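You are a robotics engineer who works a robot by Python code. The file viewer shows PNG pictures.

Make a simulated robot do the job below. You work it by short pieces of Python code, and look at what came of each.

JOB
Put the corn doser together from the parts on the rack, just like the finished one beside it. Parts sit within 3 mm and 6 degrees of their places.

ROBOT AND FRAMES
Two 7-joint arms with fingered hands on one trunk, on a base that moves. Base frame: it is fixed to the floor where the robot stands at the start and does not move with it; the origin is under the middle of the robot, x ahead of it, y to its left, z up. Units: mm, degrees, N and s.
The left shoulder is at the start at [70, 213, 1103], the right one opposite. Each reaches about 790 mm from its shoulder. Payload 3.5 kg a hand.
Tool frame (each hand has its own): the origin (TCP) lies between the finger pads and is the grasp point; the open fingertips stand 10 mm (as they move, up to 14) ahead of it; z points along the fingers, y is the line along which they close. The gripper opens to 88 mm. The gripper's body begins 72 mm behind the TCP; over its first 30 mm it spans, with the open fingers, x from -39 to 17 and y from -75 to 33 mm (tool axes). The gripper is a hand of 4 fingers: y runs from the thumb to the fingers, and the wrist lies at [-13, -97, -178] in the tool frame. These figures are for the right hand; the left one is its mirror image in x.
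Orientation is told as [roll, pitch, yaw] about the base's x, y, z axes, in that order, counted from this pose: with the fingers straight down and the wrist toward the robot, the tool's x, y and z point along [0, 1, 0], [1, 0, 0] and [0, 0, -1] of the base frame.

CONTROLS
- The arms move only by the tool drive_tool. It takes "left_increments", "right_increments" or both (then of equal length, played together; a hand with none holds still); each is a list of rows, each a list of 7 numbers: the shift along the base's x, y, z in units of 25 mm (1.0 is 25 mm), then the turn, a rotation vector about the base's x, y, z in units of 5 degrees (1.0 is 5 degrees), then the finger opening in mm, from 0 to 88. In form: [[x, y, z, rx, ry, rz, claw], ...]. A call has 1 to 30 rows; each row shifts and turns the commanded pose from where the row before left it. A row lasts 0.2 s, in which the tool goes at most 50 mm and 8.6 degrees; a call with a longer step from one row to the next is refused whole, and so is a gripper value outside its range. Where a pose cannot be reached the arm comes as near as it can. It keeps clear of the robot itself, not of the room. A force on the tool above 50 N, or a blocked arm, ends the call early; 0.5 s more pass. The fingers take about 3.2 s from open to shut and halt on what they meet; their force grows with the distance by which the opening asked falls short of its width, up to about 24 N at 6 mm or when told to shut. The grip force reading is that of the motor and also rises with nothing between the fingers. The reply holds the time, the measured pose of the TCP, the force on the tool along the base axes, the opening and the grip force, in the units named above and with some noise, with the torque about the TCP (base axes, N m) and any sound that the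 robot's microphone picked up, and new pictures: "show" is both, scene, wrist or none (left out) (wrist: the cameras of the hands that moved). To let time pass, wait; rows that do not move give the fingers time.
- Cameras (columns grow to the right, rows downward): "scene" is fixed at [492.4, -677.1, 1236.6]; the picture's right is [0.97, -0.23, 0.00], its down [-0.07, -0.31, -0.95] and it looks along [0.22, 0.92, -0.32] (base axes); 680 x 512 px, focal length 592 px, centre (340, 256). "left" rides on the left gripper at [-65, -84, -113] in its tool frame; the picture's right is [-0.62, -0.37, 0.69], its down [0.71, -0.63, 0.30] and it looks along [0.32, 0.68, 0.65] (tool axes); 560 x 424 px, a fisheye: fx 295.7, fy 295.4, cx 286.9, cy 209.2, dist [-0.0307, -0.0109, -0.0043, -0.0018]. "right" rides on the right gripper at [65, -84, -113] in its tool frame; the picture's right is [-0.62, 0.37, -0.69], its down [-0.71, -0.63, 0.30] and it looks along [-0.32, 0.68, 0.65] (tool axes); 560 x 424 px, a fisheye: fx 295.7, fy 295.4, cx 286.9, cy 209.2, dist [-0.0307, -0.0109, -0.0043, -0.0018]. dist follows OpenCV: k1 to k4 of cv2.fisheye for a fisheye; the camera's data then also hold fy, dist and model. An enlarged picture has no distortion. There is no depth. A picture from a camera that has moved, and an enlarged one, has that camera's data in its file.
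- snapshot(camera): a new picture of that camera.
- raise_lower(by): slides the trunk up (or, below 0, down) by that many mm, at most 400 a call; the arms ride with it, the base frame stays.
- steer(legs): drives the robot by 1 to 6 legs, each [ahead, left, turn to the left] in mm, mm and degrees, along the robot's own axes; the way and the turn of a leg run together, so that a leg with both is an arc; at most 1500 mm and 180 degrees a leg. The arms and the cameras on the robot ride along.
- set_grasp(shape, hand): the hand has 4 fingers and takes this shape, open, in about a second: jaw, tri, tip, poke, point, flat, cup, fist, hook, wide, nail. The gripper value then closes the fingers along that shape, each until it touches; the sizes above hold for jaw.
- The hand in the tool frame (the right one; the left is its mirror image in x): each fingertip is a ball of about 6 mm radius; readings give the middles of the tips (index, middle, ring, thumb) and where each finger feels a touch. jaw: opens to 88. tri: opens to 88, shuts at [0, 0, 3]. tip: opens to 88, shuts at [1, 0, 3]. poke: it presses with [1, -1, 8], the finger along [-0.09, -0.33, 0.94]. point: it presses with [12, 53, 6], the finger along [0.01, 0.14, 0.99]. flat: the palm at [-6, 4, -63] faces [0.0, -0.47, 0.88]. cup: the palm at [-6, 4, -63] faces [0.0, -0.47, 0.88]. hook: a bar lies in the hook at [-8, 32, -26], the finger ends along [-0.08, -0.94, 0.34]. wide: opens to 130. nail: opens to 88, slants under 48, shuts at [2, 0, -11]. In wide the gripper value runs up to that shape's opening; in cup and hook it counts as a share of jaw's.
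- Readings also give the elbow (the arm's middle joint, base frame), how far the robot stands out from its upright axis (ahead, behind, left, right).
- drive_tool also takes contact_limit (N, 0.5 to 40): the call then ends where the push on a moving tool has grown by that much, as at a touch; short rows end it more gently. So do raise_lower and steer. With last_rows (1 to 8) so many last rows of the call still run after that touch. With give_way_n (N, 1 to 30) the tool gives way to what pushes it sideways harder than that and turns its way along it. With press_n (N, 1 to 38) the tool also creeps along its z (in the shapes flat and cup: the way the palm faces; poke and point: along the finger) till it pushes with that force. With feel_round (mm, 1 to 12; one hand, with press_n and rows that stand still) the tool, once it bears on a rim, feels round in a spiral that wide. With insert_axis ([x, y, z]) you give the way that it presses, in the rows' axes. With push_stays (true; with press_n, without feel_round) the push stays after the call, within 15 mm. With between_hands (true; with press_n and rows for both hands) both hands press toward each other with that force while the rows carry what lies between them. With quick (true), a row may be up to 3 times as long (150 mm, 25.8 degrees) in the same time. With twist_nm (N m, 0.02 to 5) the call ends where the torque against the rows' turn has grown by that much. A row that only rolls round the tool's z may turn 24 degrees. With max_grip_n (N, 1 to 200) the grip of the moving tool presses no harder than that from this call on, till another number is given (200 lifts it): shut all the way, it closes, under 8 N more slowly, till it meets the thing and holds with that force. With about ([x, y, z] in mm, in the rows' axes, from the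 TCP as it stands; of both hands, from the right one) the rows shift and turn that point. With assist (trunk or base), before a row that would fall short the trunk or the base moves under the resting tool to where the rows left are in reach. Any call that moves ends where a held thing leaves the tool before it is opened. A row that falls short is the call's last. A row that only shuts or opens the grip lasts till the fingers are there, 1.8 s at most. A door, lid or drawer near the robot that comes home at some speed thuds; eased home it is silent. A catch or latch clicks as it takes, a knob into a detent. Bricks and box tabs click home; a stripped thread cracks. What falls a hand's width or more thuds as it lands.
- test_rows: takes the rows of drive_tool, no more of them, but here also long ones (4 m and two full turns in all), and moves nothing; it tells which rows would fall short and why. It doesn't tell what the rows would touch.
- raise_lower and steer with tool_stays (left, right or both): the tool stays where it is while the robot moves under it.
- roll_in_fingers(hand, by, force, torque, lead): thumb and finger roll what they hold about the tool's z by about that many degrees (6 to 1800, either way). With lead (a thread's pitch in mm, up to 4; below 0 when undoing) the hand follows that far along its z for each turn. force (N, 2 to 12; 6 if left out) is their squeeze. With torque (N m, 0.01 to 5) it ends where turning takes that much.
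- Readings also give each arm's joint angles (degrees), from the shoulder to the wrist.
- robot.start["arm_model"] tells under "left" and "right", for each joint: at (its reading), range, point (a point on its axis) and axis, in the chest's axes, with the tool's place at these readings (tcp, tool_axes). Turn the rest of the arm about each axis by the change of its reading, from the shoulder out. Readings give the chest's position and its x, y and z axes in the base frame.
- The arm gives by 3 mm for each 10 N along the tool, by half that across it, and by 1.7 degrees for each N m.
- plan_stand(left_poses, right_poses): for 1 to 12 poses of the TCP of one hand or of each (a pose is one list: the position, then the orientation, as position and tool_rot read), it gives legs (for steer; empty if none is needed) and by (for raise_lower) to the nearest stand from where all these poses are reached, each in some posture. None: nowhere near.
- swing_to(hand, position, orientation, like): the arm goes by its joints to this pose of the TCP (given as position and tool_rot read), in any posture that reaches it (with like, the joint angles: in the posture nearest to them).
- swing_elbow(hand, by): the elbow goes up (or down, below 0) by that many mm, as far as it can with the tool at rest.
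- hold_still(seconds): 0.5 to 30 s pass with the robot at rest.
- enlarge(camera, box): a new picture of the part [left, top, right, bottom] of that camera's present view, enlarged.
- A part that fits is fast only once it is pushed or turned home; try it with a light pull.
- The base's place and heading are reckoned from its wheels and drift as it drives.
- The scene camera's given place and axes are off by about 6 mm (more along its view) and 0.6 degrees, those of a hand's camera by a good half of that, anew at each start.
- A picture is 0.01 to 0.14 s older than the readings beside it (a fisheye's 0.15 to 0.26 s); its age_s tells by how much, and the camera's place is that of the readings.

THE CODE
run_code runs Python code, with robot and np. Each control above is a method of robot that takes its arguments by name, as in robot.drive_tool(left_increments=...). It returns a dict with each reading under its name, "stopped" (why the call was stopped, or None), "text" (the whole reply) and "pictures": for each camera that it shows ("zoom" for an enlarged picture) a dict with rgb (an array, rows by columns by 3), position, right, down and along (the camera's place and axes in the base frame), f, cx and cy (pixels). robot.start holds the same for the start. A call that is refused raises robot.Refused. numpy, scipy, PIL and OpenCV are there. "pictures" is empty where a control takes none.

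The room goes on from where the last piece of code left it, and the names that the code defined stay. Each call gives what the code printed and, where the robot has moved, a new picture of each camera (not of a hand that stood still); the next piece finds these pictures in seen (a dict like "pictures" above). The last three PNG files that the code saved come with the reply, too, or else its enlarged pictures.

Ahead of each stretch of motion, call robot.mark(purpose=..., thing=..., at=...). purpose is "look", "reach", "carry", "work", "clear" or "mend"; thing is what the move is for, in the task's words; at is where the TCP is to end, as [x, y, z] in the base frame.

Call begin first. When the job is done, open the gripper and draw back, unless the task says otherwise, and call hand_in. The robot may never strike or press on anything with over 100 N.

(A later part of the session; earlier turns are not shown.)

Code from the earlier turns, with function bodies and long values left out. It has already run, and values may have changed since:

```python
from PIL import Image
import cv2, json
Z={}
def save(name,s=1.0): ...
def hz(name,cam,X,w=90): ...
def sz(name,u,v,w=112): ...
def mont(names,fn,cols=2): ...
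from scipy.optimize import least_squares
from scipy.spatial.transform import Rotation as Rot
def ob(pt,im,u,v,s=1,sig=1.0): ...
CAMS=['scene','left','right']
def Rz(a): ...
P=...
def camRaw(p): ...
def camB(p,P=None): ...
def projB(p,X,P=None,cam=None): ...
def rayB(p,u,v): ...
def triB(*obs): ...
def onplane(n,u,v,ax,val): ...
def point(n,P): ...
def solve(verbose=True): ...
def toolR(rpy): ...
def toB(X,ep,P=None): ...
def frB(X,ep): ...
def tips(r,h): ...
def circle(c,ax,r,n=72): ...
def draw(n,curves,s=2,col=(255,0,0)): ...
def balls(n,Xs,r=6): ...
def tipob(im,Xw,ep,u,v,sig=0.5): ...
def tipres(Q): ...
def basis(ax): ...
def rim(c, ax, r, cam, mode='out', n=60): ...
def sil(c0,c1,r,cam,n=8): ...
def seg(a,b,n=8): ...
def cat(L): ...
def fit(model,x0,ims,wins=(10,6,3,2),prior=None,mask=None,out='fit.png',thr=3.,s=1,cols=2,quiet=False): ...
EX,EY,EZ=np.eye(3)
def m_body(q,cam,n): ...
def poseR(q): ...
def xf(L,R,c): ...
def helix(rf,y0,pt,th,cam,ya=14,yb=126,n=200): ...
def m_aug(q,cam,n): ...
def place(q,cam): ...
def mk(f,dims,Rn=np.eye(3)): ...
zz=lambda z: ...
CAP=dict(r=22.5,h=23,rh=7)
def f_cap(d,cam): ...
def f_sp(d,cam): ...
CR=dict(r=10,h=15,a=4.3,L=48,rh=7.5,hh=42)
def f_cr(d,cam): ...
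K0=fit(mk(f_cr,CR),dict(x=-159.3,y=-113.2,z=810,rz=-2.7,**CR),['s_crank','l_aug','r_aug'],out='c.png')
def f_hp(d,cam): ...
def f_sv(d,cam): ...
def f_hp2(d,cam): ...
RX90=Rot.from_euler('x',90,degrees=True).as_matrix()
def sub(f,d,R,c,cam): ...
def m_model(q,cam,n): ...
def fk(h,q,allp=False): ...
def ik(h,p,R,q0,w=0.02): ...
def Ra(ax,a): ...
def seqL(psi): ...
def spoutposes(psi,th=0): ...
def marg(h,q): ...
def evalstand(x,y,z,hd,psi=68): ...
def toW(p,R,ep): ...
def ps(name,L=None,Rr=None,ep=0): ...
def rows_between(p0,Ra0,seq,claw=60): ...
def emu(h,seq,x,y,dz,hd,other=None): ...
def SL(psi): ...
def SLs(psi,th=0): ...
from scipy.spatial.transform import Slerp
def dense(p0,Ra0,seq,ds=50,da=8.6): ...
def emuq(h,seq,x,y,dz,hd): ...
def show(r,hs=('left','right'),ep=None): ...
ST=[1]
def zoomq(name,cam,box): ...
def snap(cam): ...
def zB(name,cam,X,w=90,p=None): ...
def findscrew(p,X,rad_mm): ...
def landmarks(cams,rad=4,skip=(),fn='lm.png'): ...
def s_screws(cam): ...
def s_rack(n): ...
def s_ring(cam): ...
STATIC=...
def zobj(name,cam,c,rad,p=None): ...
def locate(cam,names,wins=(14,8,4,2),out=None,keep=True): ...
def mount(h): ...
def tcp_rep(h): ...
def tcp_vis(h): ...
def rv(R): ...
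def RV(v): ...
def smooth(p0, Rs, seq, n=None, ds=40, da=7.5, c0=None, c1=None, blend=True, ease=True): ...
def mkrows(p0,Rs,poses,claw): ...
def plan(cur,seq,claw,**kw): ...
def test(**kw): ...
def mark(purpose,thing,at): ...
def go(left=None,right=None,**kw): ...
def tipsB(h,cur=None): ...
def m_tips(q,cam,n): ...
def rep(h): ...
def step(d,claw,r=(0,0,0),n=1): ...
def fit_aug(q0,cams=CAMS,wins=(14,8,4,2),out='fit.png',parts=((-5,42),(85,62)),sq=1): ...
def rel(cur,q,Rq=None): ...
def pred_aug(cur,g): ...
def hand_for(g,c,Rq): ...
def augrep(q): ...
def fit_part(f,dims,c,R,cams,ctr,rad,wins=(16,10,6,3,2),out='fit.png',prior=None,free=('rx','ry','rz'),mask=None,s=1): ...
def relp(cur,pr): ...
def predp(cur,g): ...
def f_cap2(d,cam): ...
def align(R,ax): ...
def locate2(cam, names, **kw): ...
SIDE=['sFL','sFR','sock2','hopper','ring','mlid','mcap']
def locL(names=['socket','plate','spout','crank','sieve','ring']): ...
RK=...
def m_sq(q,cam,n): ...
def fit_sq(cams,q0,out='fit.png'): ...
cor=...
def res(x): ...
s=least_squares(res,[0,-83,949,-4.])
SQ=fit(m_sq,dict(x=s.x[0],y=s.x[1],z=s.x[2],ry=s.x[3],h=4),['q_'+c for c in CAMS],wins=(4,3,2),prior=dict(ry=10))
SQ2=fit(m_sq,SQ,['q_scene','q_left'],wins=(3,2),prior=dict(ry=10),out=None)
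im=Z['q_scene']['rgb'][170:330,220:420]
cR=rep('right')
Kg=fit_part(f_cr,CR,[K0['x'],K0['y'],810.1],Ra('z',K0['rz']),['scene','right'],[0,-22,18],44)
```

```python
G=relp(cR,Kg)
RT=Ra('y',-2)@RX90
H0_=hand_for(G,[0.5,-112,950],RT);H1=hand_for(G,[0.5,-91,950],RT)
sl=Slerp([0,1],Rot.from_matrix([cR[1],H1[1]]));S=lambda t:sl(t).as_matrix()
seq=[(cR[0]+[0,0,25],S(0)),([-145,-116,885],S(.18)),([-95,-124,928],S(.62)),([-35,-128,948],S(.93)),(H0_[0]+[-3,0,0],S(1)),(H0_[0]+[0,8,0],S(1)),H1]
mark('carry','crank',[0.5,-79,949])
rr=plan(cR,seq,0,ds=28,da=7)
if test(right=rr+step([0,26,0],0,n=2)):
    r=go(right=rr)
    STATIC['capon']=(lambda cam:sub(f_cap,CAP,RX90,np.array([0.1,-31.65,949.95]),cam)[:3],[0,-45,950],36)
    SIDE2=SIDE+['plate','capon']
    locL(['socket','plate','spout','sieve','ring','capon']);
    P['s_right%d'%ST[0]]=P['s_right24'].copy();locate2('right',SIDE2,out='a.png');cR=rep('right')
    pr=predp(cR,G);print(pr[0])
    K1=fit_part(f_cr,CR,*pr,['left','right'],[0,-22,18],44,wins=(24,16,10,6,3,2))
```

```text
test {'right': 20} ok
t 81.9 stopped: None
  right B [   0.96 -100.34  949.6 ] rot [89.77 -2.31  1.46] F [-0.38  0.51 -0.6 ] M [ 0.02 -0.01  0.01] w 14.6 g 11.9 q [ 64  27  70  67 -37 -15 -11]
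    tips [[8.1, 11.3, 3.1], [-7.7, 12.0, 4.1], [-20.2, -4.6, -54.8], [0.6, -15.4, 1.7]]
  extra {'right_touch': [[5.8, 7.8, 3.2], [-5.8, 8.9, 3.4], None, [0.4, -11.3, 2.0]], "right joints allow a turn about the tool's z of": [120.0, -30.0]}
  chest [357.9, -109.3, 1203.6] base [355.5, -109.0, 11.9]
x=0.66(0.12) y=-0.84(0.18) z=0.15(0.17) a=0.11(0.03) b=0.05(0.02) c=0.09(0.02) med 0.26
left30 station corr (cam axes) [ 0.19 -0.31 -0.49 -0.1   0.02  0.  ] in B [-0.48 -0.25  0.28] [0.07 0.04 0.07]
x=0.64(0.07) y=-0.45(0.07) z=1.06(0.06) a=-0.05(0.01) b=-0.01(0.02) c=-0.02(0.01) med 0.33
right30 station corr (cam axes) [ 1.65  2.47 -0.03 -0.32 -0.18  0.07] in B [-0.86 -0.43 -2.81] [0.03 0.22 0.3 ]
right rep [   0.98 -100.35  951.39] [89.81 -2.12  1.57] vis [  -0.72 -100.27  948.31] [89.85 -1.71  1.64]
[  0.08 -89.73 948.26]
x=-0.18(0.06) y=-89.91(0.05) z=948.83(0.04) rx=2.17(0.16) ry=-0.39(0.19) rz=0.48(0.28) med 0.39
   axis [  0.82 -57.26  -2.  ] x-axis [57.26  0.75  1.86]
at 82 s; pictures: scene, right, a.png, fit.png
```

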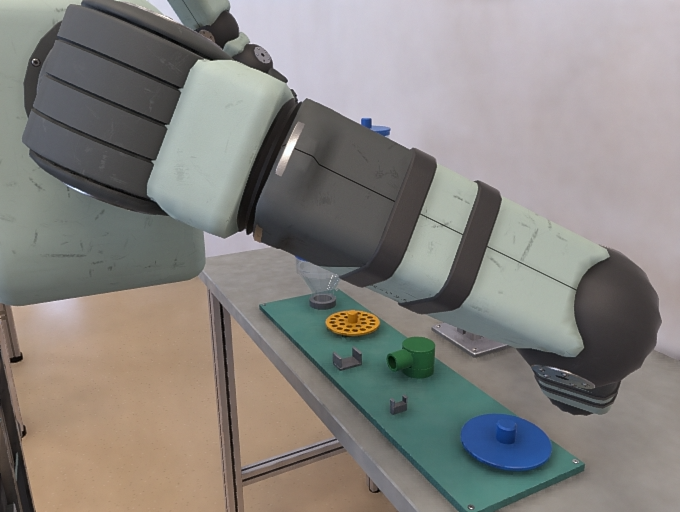

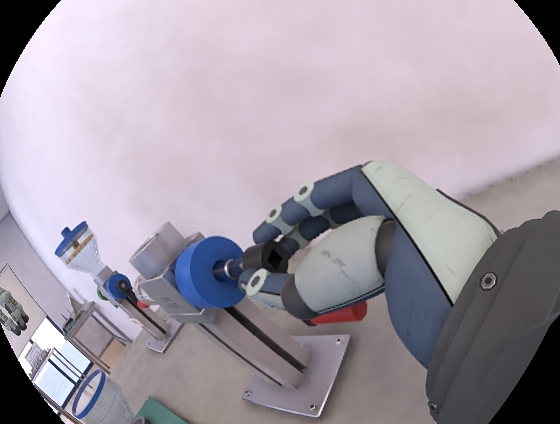

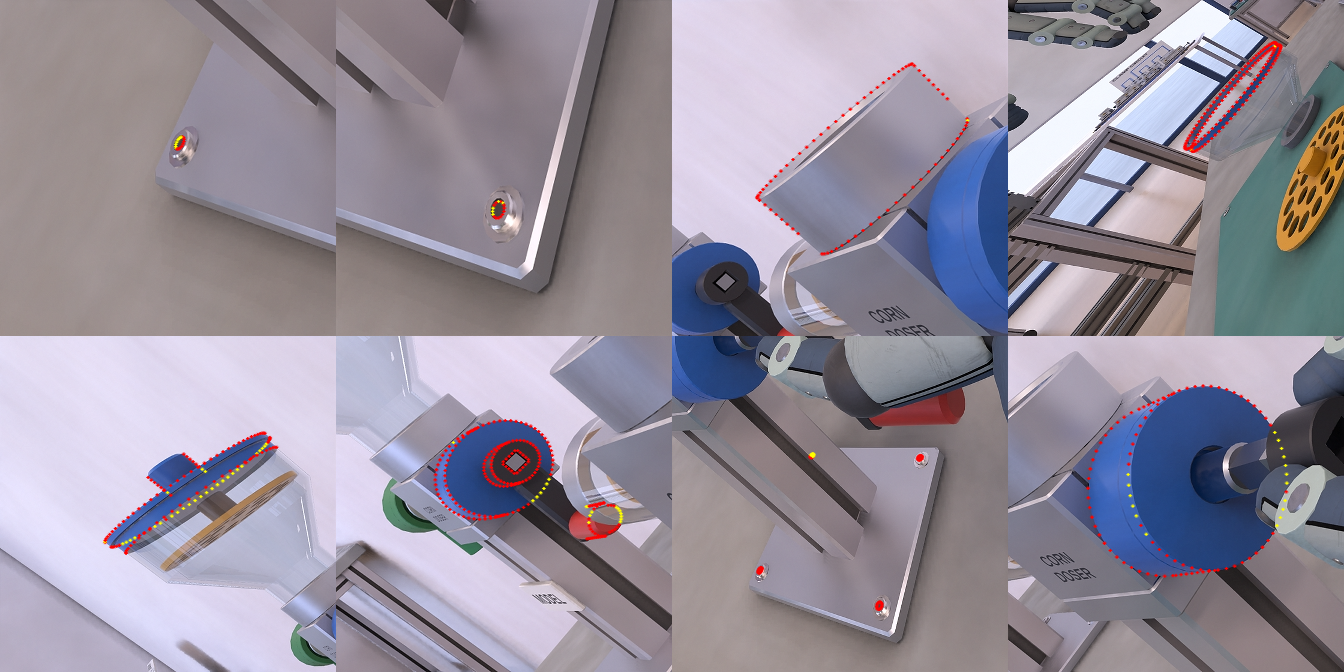

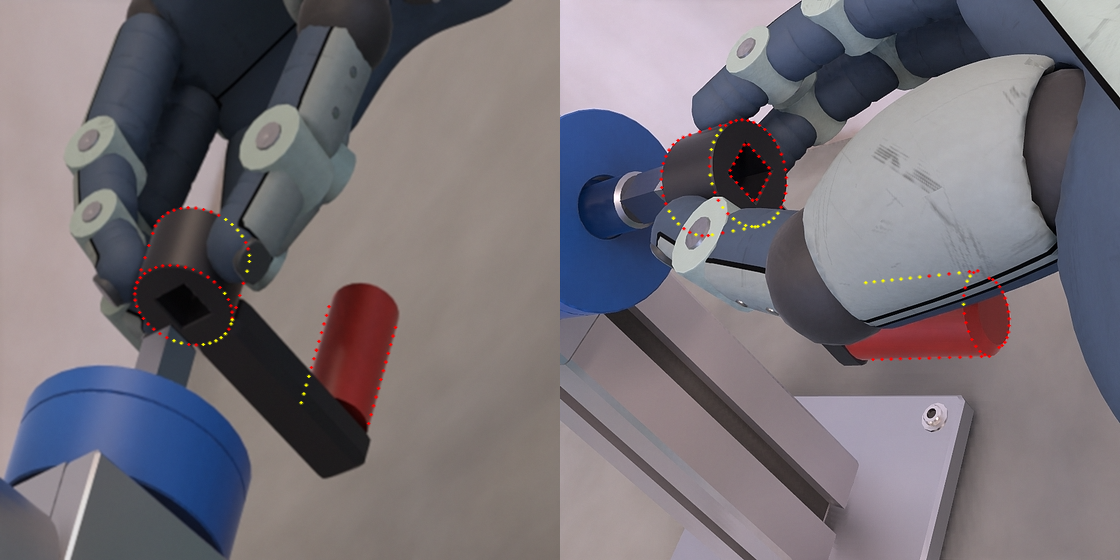

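```python
def f_cr2(d,cam):
    a=d['a2'];C=[[-a,-a,0],[a,-a,0],[a,a,0],[-a,a,0]];H=np.array([0,-d['L'],0.])
    return f_cr(d,cam)+[seg(C[i],C[(i+1)%4],8)[:2]+(np.full(8,bool(cam[2]<0)),) for i in range(4)]+[rim(H+zz(d['hh']-1.5),EZ,d['rh'],cam,'sil',30)[:2]+(rim(H+zz(d['hh']-1.5),EZ,d['rh'],cam,'sil',30)[2]&bool(cam[2]<0),)]
CR['a2']=4.6
def crank_meas(K,SQ,free=('rx','ry','rz'),extra={}):
    for c in('left','right'):
        zobj('p_'+c,c,K[0]+K[1]@[0,-22,18],44);zB('q_'+c,c,K[0]+[0,2,0],48 if c=='left' else 84)
    ims=['p_left','p_right','q_left','q_right']
    q=fit(mk(f_cr2,CR,K[1]),dict(x=K[0][0],y=K[0][1],z=K[0][2],**{k:0 for k in free},**extra),ims,wins=(16,10,6,3,2),prior=dict(rx=3,ry=3,rz=3),thr=2.,out='a.png')
    Rn=RV([q.get('rx',0),q.get('ry',0),q.get('rz',0)])@K[1];print('   axis',Rn[:,2]*57.3,'x-axis',Rn[:,0]*57.3)
    def m(q,cam,n):
        c=np.array([q['x'],0,q['z']]);return m_sq({**SQ,**q},cam,n)[:4]+[sil(c+[0,-66,0],c+[0,-56,0],6.0,cam)]
    s=fit(m,dict(x=SQ['x'],z=SQ['z'],ry=SQ['ry']),ims[2:],wins=(8,4,2),prior=dict(ry=1),out='b.png')
    return (np.array([q['x'],q['y'],q['z']]),Rn),s,q
K2,s2,q=crank_meas(K1,SQ2,extra=dict(a2=4.6))
```

```text
x=-0.26(0.03) y=-90.01(0.02) z=948.94(0.02) rx=0.17(0.05) ry=-0.01(0.09) rz=0.05(0.14) a2=4.22(0.04) med 0.29
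   axis [  0.87 -57.25  -2.17] x-axis [57.26  0.8   1.87]
x=0.19(0.44) z=949.24(0.29) ry=-1.99(0.29) med 0.20
at 82 s; pictures: a.png, b.png
```

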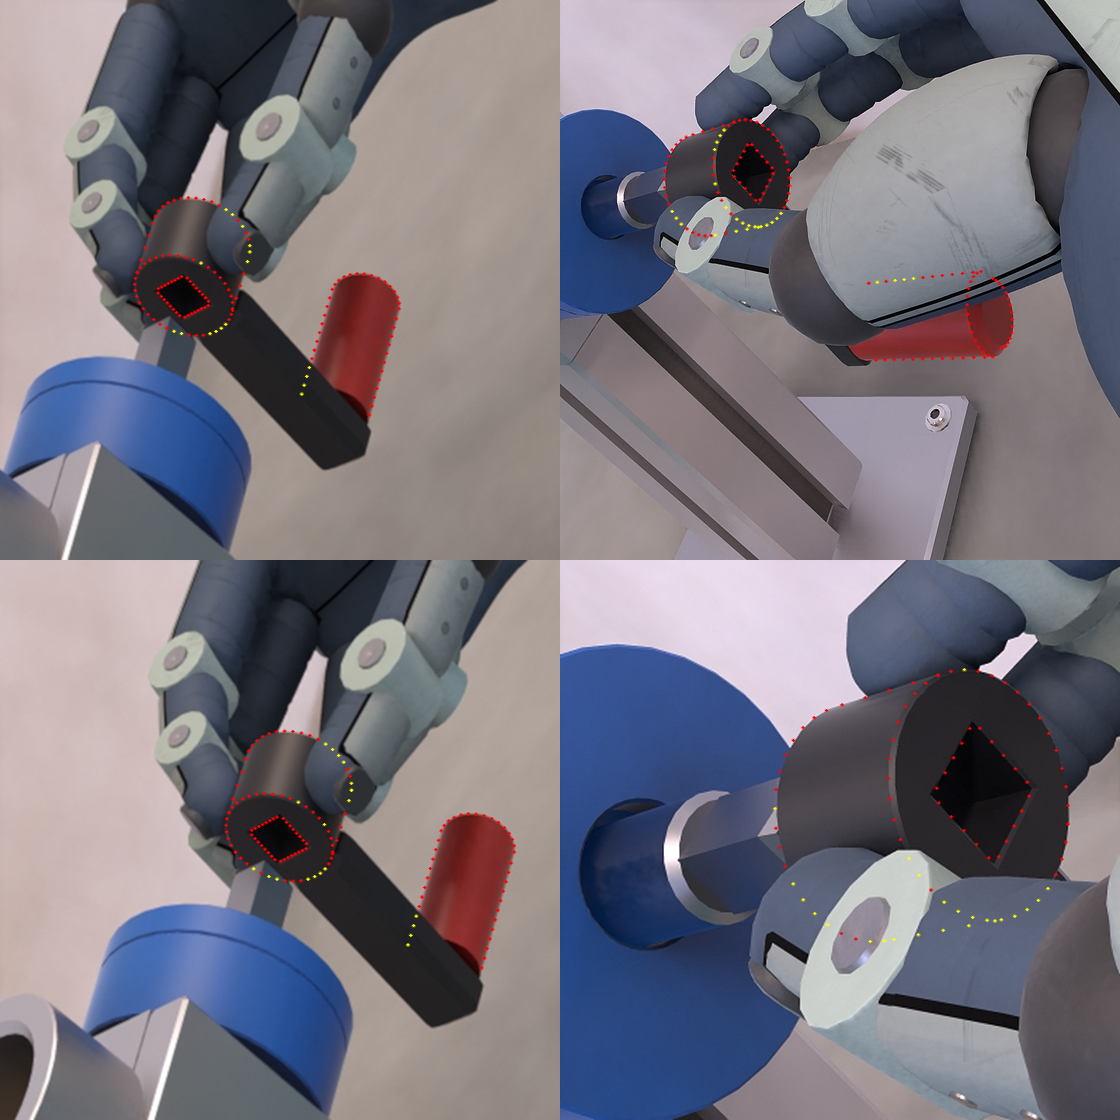

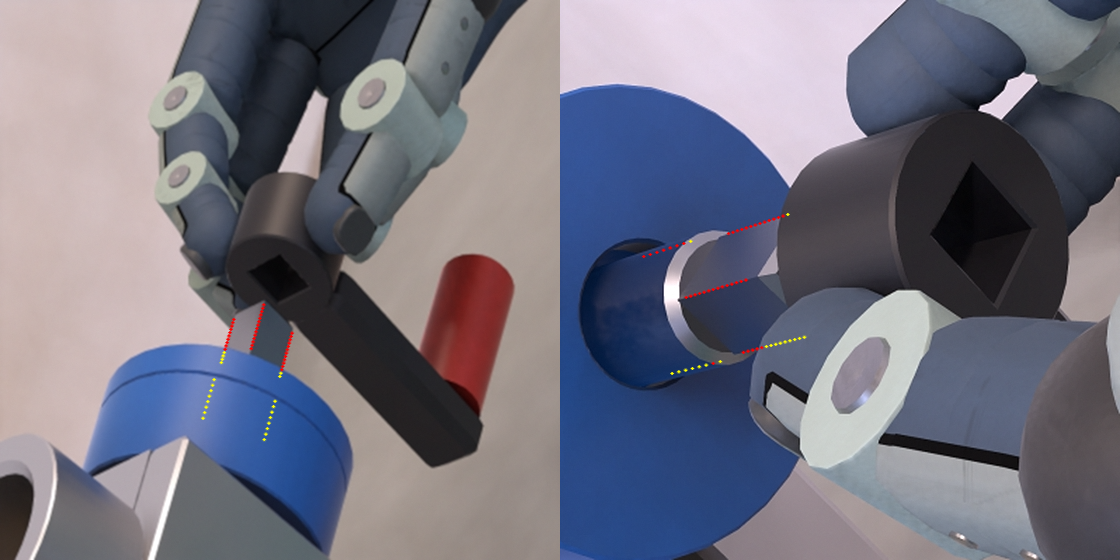

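```python
CR['a2']=4.25;SQF={**SQ2,'x':0.25,'z':949.2}
G=relp(cR,K2)
H1=hand_for(G,[0.2,-85,949.1],RT)
r=go(right=plan(cR,[H1],0,n=4,ease=False),contact_limit=3)
def meas_crank():
    global cR
    locL(['socket','plate','spout','sieve','ring','capon']);locate2('right',SIDE2);cR=rep('right')
    return crank_meas(predp(cR,G),SQF)
K3,s3,q=meas_crank()
```

```text
t 83.2 stopped: None
  right B [  0.45 -96.79 949.  ] rot [87.84 -3.41  1.24] F [ 0.14 -0.24 -0.3 ] M [-0.01  0.01  0.  ] w 13.6 g 11.5 q [ 64  28  71  70 -34 -12 -15]
    tips [[7.3, 10.7, 4.1], [-6.9, 12.2, 2.3], [-20.2, -4.6, -54.8], [0.8, -15.0, 1.7]]
  extra {'right_touch': [[6.0, 8.2, 2.6], [-4.2, 9.3, 3.4], None, [0.5, -10.8, 2.3]], "right joints allow a turn about the tool's z of": [120.0, -30.0]}
  chest [357.9, -109.2, 1203.7] base [355.5, -109.0, 11.9]
x=-0.37(0.12) y=0.31(0.18) z=-0.13(0.17) a=-0.01(0.03) b=-0.02(0.02) c=0.00(0.02) med 0.27
left31 station corr (cam axes) [-0.08 -0.65 -0.24 -0.12  0.04  0.01] in B [-0.1  -0.56  0.41] [0.08 0.07 0.06]
x=-0.04(0.06) y=-0.50(0.06) z=-1.40(0.06) a=-0.01(0.01) b=0.02(0.02) c=0.00(0.01) med 0.36
right31 station corr (cam axes) [ 0.51  1.52 -0.13 -0.3  -0.18  0.07] in B [-0.79 -0.01 -1.4 ] [0.04 0.21 0.29]
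right rep [  2.35 -97.15 949.8 ] [87.72 -3.48  1.22] vis [  0.75 -96.65 948.14] [87.77 -3.09  1.29]
x=1.30(0.03) y=-86.21(0.03) z=948.43(0.02) rx=-1.55(0.06) ry=0.63(0.11) rz=0.30(0.15) med 0.45
   axis [  0.05 -57.28   1.43] x-axis [57.27  0.1   1.9 ]
x=-4.05(0.35) z=952.02(0.25) ry=-0.26(0.35) med 0.30
at 83 s; pictures: scene, right, a.png, b.png
```

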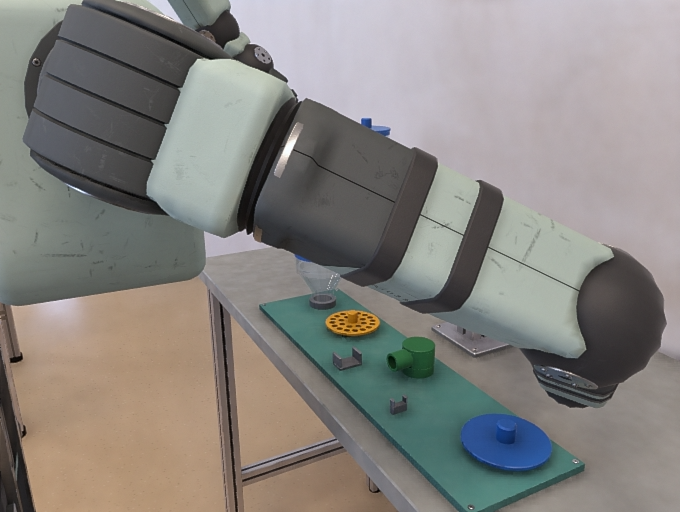

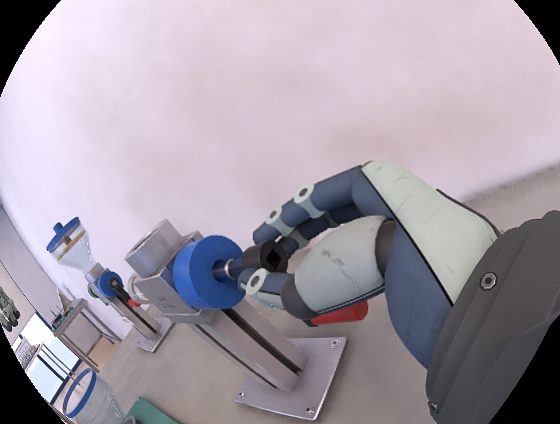

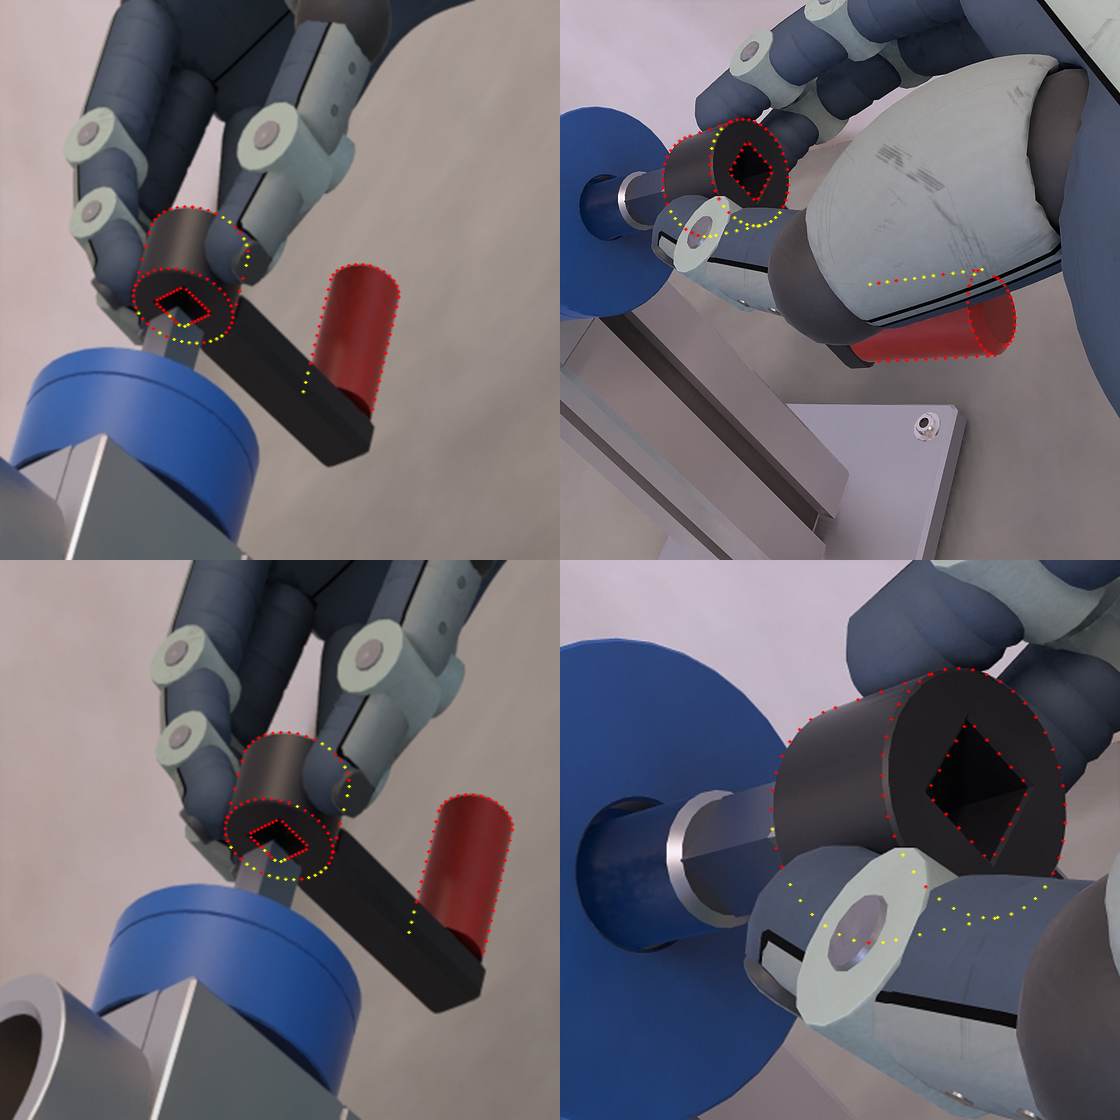

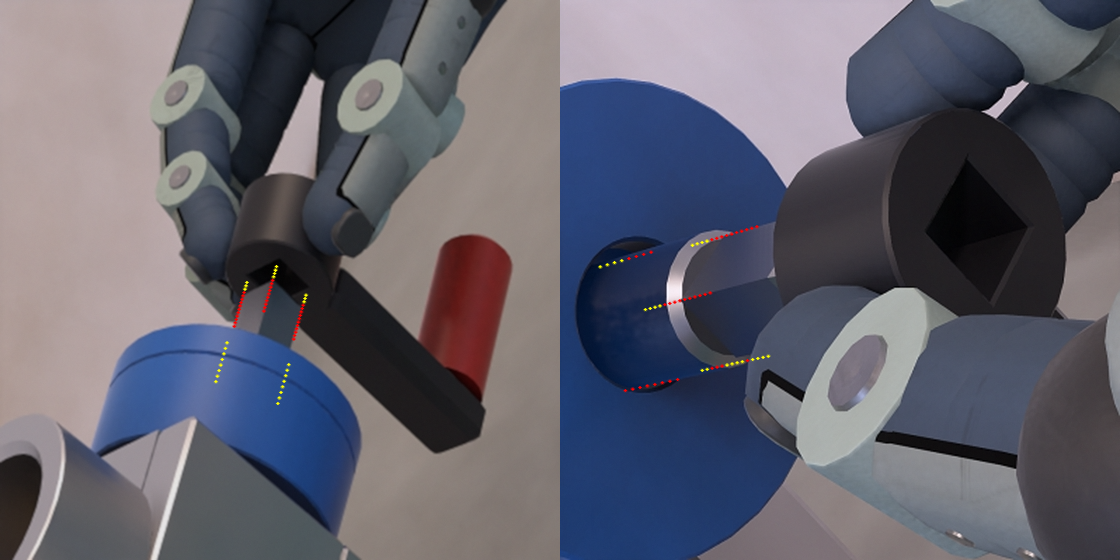

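```python
r=go(right=step([-0.9,2.2,0.6],0,r=(0.5,0,0),n=2),contact_limit=3)
K4,s4,q=meas_crank();print(predp(cR,G)[0])
```

```text
t 83.9 stopped: None
  right B [  1.68 -93.7  949.7 ] rot [88.34 -3.25  1.1 ] F [ 0.24 -0.27  0.1 ] M [-0.02  0.01  0.  ] w 13.6 g 12.0 q [ 64  28  71  70 -35 -12 -15]
    tips [[7.3, 10.7, 4.1], [-6.9, 12.2, 2.3], [-20.2, -4.6, -54.8], [0.8, -15.0, 1.7]]
  extra {'right_touch': [[6.2, 7.3, 2.9], [-5.1, 9.3, 3.0], None, [1.5, -10.5, 1.4]], "right joints allow a turn about the tool's z of": [120.0, -30.0]}
  chest [357.9, -109.2, 1203.7] base [355.5, -109.0, 11.9]
x=-0.10(0.12) y=0.01(0.18) z=-0.09(0.17) a=0.00(0.03) b=-0.02(0.02) c=-0.00(0.01) med 0.27
left32 station corr (cam axes) [-0.2  -0.69 -0.22 -0.12  0.06  0.  ] in B [-0.01 -0.57  0.5 ] [0.08 0.09 0.06]
x=-0.45(0.06) y=1.08(0.06) z=-2.62(0.05) a=0.74(0.01) b=0.28(0.02) c=0.07(0.01) med 0.35
right32 station corr (cam axes) [-0.11 -1.02 -1.29 -0.34  0.22 -0.61] in B [-0.36 -1.02  1.25] [-0.69 -0.07  0.22]
right rep [  0.84 -93.66 948.1 ] [88.48 -3.2   0.99] vis [  0.12 -95.12 948.09] [87.79 -3.08  1.24]
x=0.68(0.03) y=-84.64(0.02) z=948.31(0.02) rx=-1.65(0.06) ry=0.62(0.11) rz=0.23(0.15) med 0.43
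   axis [ -0.04 -57.28   1.51] x-axis [57.27  0.01  1.88]
x=-4.56(0.46) z=952.34(0.32) ry=-0.21(0.40) med 0.49
[  0.78 -84.85 948.36]
at 84 s; pictures: scene, a.png, b.png
```

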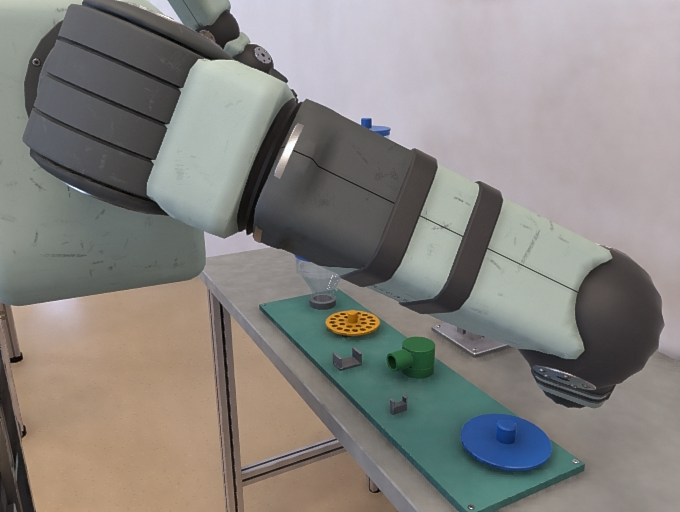

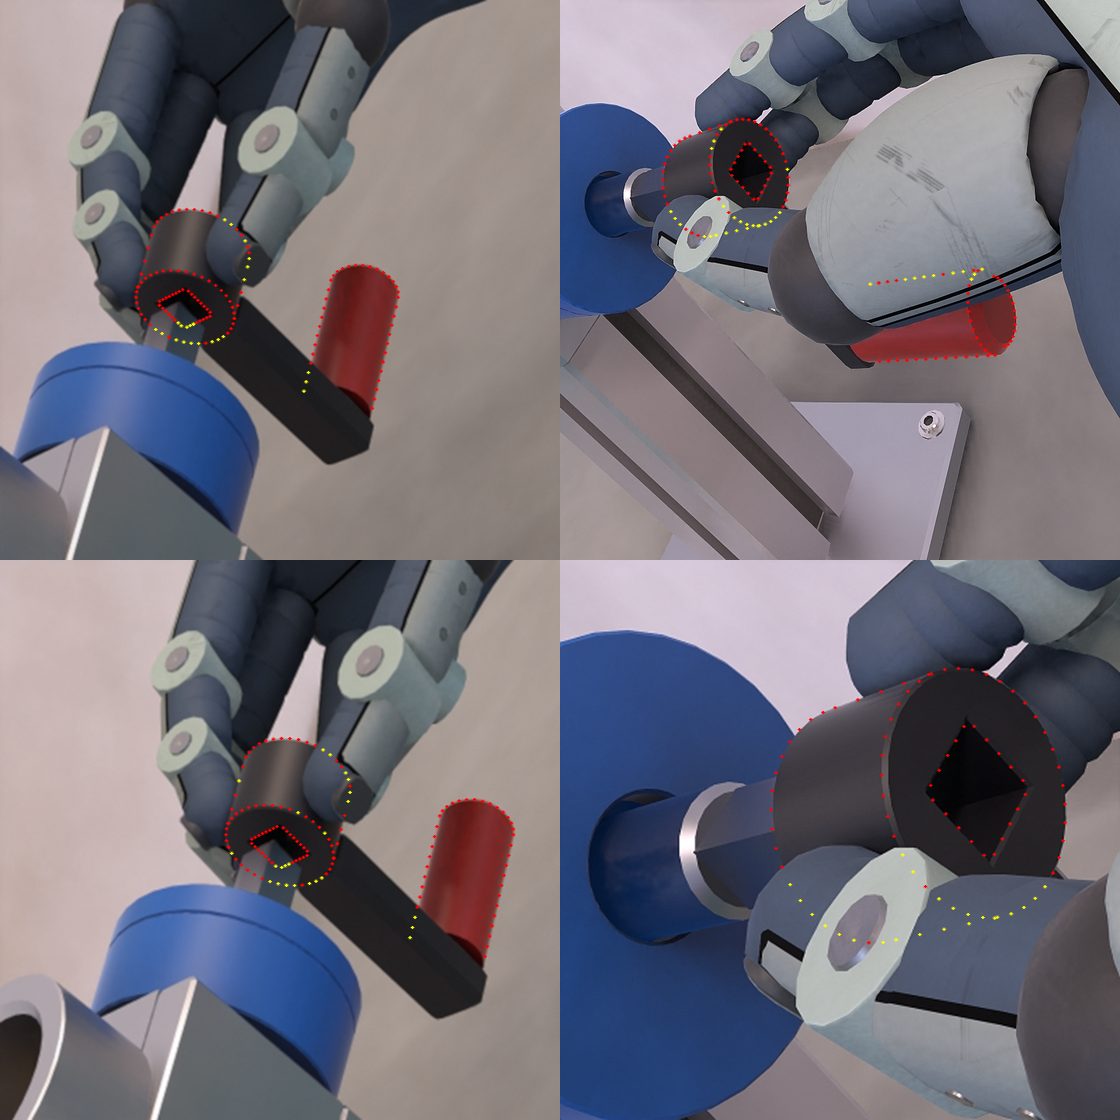

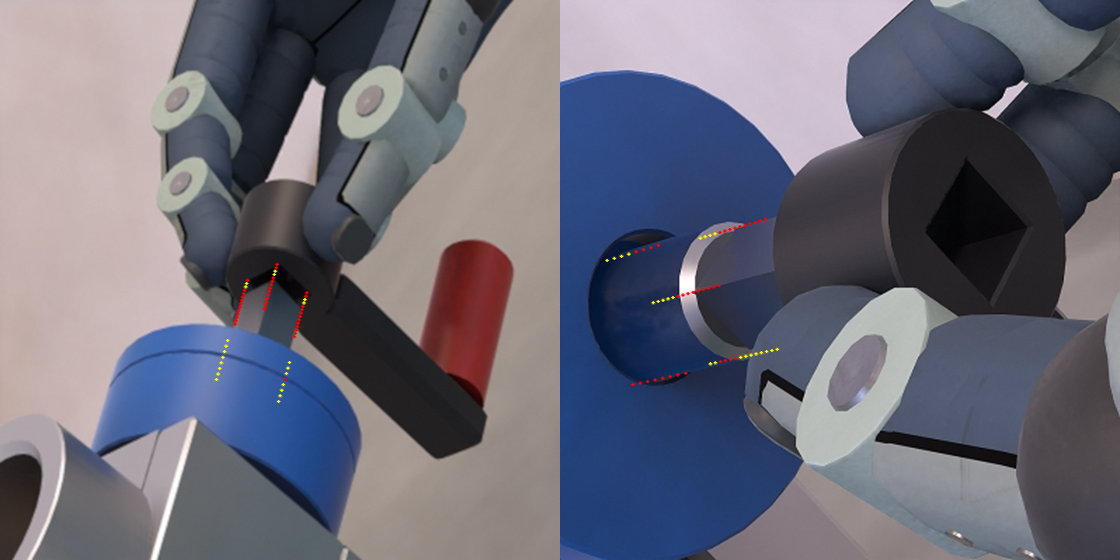

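```python
mark('work','crank',[0.3,-79,949])
r=go(right=step([-0.3,0.8,0.8],0,r=(0.4,0,0),n=2)+step([0,9,0],0,n=9),contact_limit=3.5)
K5,s5,q=meas_crank();print(predp(cR,G)[0])
```

```text
t 86.4 stopped: None
  right B [  1.12 -83.73 951.7 ] rot [88.34 -3.33  1.18] F [ 0.22  0.05 -0.8 ] M [-0.02  0.01  0.01] w 13.6 g 11.2 q [ 64  27  71  70 -34 -11 -15]
    tips [[7.3, 10.7, 4.1], [-6.9, 12.2, 2.3], [-20.2, -4.6, -54.8], [0.8, -15.0, 1.7]]
  extra {'right_touch': [[6.0, 8.0, 3.3], [-4.4, 9.9, 2.9], None, [1.0, -11.1, 2.0]], "right joints allow a turn about the tool's z of": [120.0, -30.0]}
  chest [358.0, -109.2, 1203.7] base [355.5, -109.0, 11.9]
x=-0.07(0.12) y=0.08(0.18) z=-0.13(0.17) a=-0.02(0.03) b=-0.02(0.02) c=-0.01(0.02) med 0.27
left33 station corr (cam axes) [-0.32 -0.81 -0.24 -0.14  0.07  0.01] in B [ 0.06 -0.65  0.62] [0.1  0.1  0.07]
x=-0.29(0.07) y=0.08(0.06) z=3.13(0.06) a=-0.64(0.01) b=-0.34(0.02) c=-0.01(0.01) med 0.37
right33 station corr (cam axes) [ 1.85  1.16 -0.15 -0.35 -0.07  0.06] in B [-0.09 -1.08 -1.9 ] [-0.05  0.27  0.24]
right rep [ -0.36 -84.18 951.62] [88.48 -3.26  1.06] vis [ -1.22 -84.94 949.2 ] [88.43 -2.87  1.05]
x=-0.70(0.04) y=-74.44(0.03) z=949.46(0.02) rx=-2.10(0.06) ry=1.03(0.11) rz=0.21(0.16) med 0.42
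   axis [ -0.04 -57.28   1.32] x-axis [57.29 -0.02  1.21]
x=-9.77(0.65) z=955.60(0.46) ry=5.98(0.71) med 0.21
[ -0.56 -74.67 949.58]
at 86 s; pictures: scene, right, a.png, b.png
```

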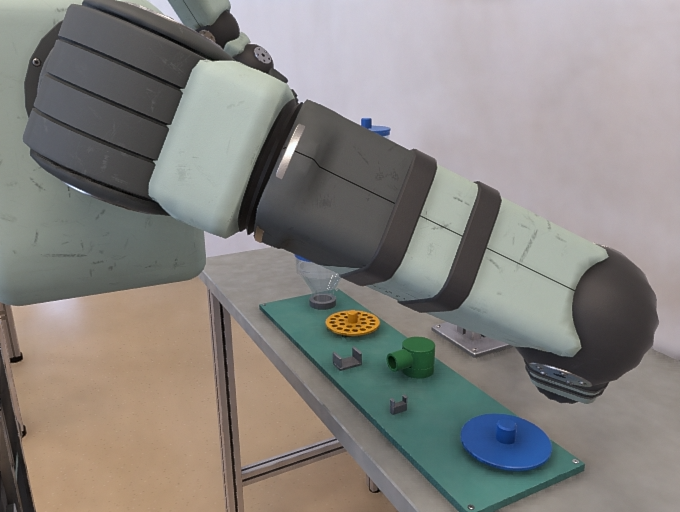

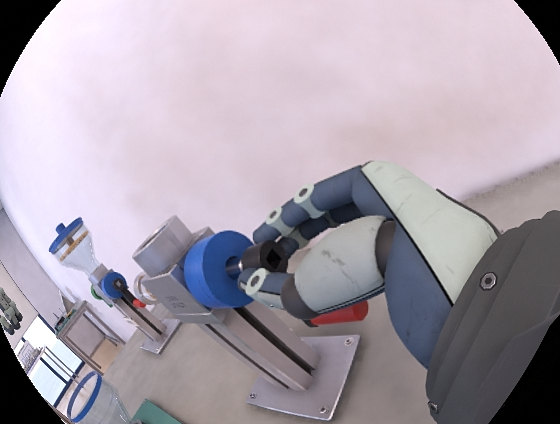

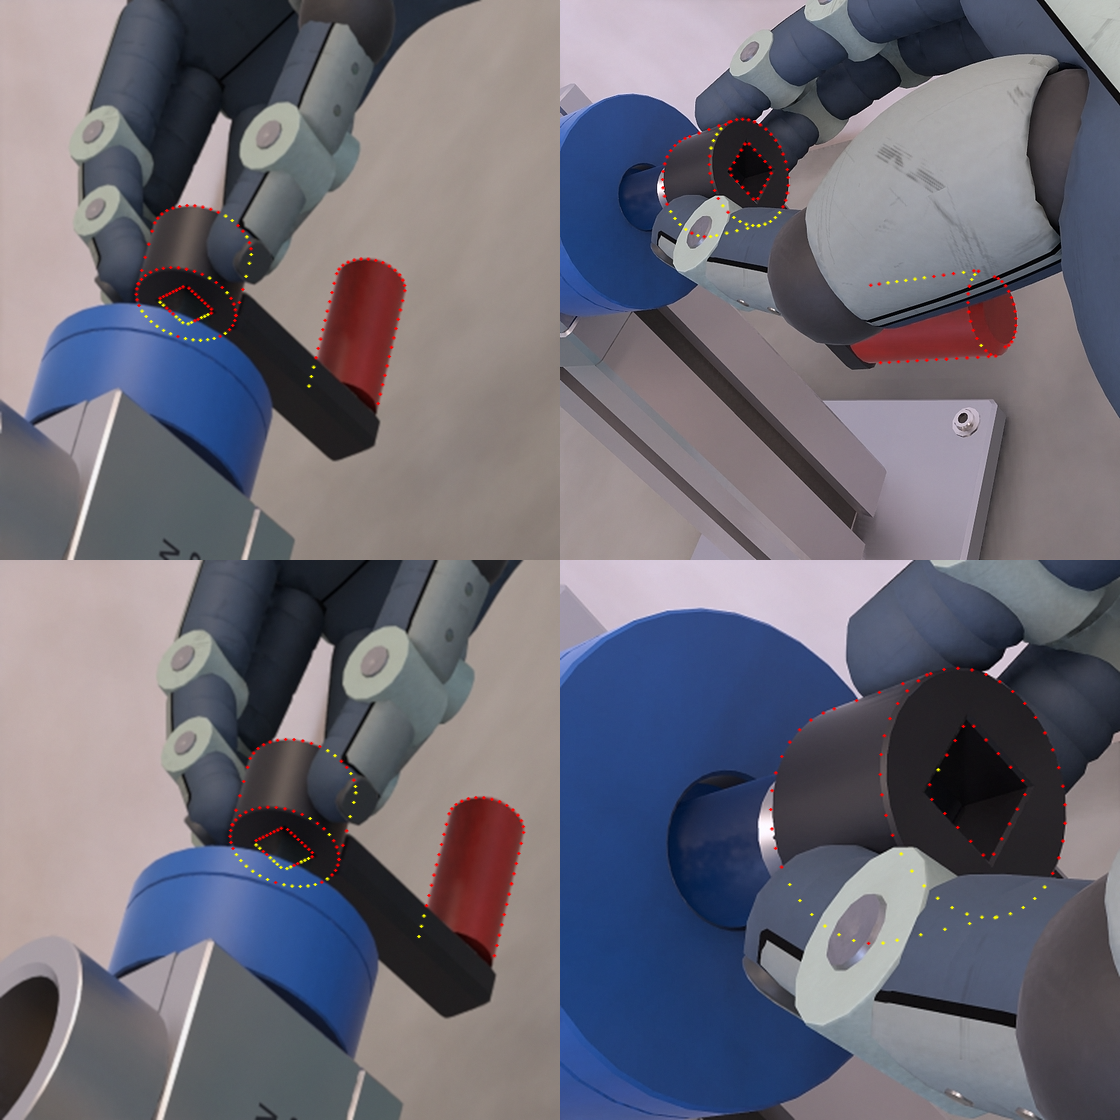

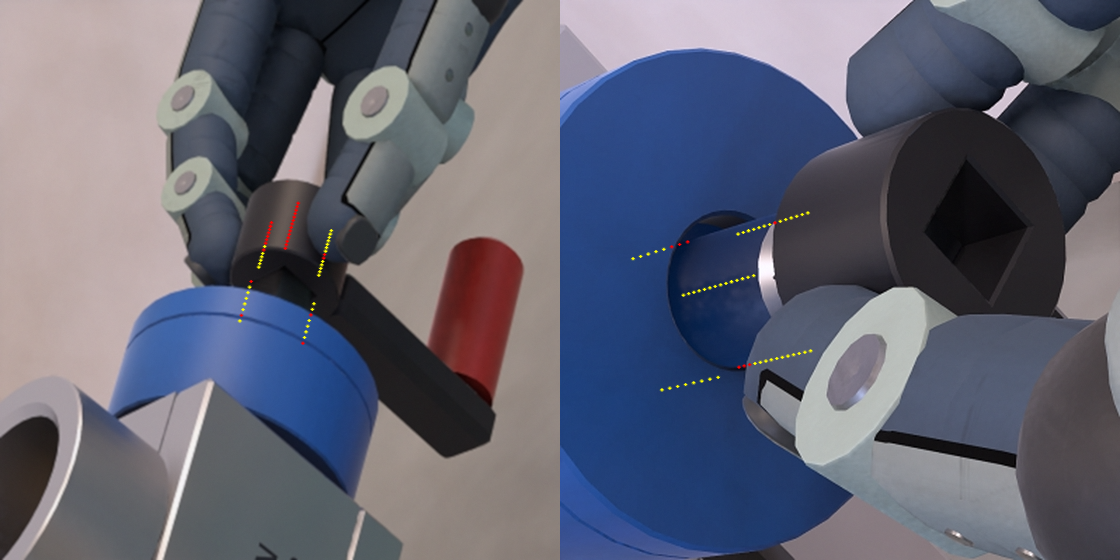

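```python
r=go(right=step([0.5,3,0],0,r=(0.3,1.2,0),n=2)+step([0,6.8,0],0,n=5),contact_limit=8)
locL(['socket','plate','spout','sieve','ring','capon']);locate2('right',SIDE2);cR=rep('right')
K6=fit_part(f_cr2,CR,*predp(cR,G),['left','right'],[0,-22,18],44,wins=(24,16,10,6,3,2))
```

```text
t 88.3 stopped: None
  right B [  1.64 -77.45 951.4 ] rot [88.77 -2.46  0.18] F [-0.26 -4.9  -1.6 ] M [-0.03  0.04  0.07] w 13.7 g 11.8 q [ 64  26  71  70 -34 -10 -14]
    tips [[7.5, 10.9, 3.2], [-6.9, 12.2, 2.3], [-20.2, -4.6, -54.8], [-0.4, -15.0, 2.6]]
  extra {'right_touch': [[5.0, 7.9, 3.0], [-4.4, 9.4, 3.0], None, [-0.2, -10.5, 1.3]], "right joints allow a turn about the tool's z of": [110.0, -30.0], 'heard': 'snap'}
  chest [359.4, -110.3, 1203.4] base [355.6, -109.0, 11.9]
x=1.58(0.12) y=-0.44(0.18) z=-0.13(0.17) a=-0.03(0.03) b=0.13(0.03) c=-0.03(0.02) med 0.27
left34 station corr (cam axes) [ 0.56 -0.4  -1.57 -0.15 -0.06  0.03] in B [-1.52 -0.21  0.75] [ 0.13 -0.03  0.1 ]
x=0.63(0.06) y=0.91(0.06) z=-0.89(0.05) a=-0.10(0.01) b=0.10(0.02) c=-0.05(0.01) med 0.31
right34 station corr (cam axes) [ 1.74  0.6  -1.46 -0.27 -0.2   0.05] in B [-0.75 -1.98 -1.01] [0.06 0.16 0.29]
right rep [  1.43 -76.4  950.58] [88.77 -2.52  0.03] vis [ -0.09 -77.86 949.42] [88.83 -2.17  0.14]
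x=0.45(0.06) y=-67.94(0.05) z=949.65(0.04) rx=-1.04(0.08) ry=0.43(0.16) rz=0.41(0.24) med 0.37
   axis [ -0.02 -57.3   -0.14] x-axis [57.29 -0.02  0.78]
at 88 s; pictures: scene, right, fit.png
```

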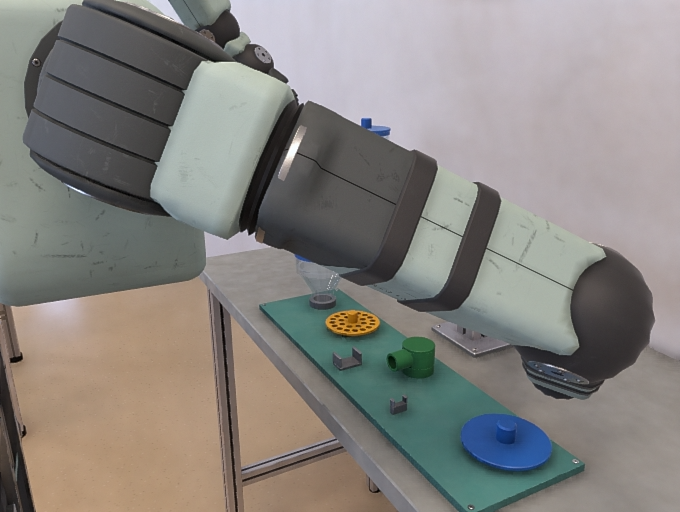

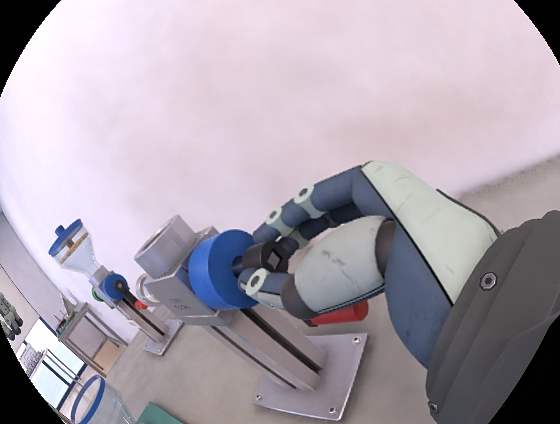

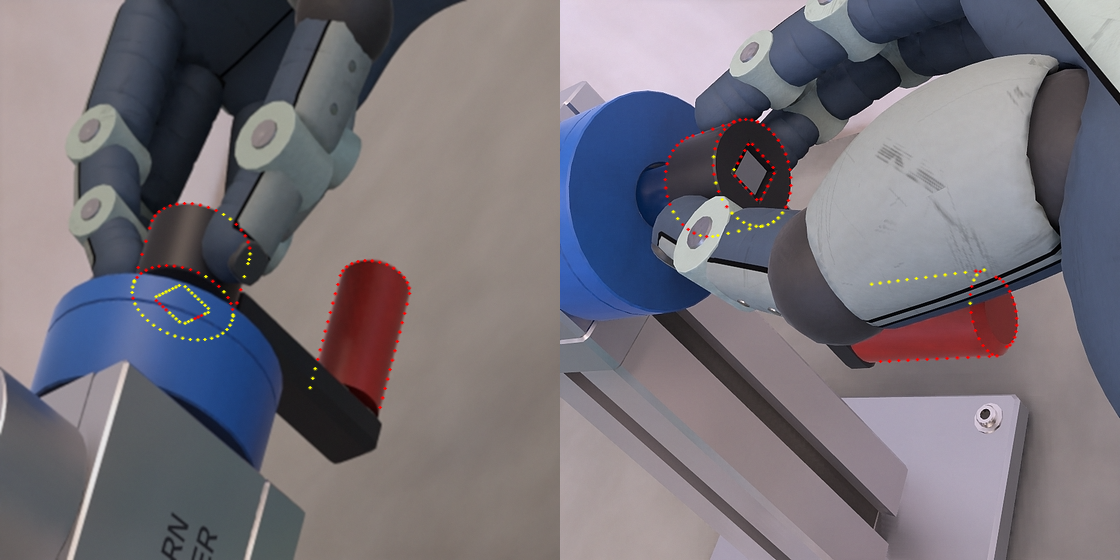

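```python
r=go(right=step([0,-6.8,-0.5],0,n=5))
locL(['socket','plate','spout','sieve','ring','capon']);locate2('right',SIDE2);cR=rep('right')
K7=fit_part(f_cr2,CR,*K6,['left','right'],[0,-22,18],44,wins=(24,16,10,6,3,2))
```

```text
t 89.5 stopped: None
  right B [  0.92 -79.02 951.2 ] rot [88.96 -2.54  0.26] F [ 0.6   1.08 -1.  ] M [-0.   -0.01  0.03] w 13.7 g 11.9 q [ 64  26  71  70 -34 -11 -14]
    tips [[7.5, 10.9, 3.2], [-6.9, 12.2, 2.3], [-20.2, -4.6, -54.8], [-0.4, -15.0, 2.6]]
  extra {'right_touch': [[4.0, 8.0, 2.5], [-4.4, 9.1, 2.3], None, [-0.7, -11.4, 2.0]], "right joints allow a turn about the tool's z of": [120.0, -30.0]}
  chest [358.5, -108.7, 1203.6] base [355.5, -108.9, 11.9]
x=-0.33(0.12) y=1.94(0.18) z=0.07(0.17) a=-0.03(0.03) b=-0.09(0.02) c=0.02(0.02) med 0.28
left35 station corr (cam axes) [ 0.86 -2.23 -0.9  -0.18  0.03  0.05] in B [-1.19 -2.16  0.68] [0.16 0.06 0.08]
x=-0.94(0.07) y=-1.50(0.06) z=1.00(0.06) a=0.04(0.01) b=-0.01(0.02) c=0.05(0.01) med 0.36
right35 station corr (cam axes) [ 1.61  1.23  0.47 -0.26 -0.14  0.04] in B [ 0.19 -0.48 -2.02] [0.02 0.17 0.24]
right rep [ -0.06 -78.53 952.03] [88.86 -2.32  0.26] vis [ -0.54 -78.61 949.79] [88.89 -2.01  0.32]
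x=-0.26(0.06) y=-68.23(0.05) z=949.63(0.04) rx=-0.15(0.09) ry=-1.41(0.16) rz=-0.24(0.24) med 0.36
   axis [ -0.26 -57.3    0.  ] x-axis [57.26 -0.26  2.18]
at 89 s; pictures: scene, fit.png
```

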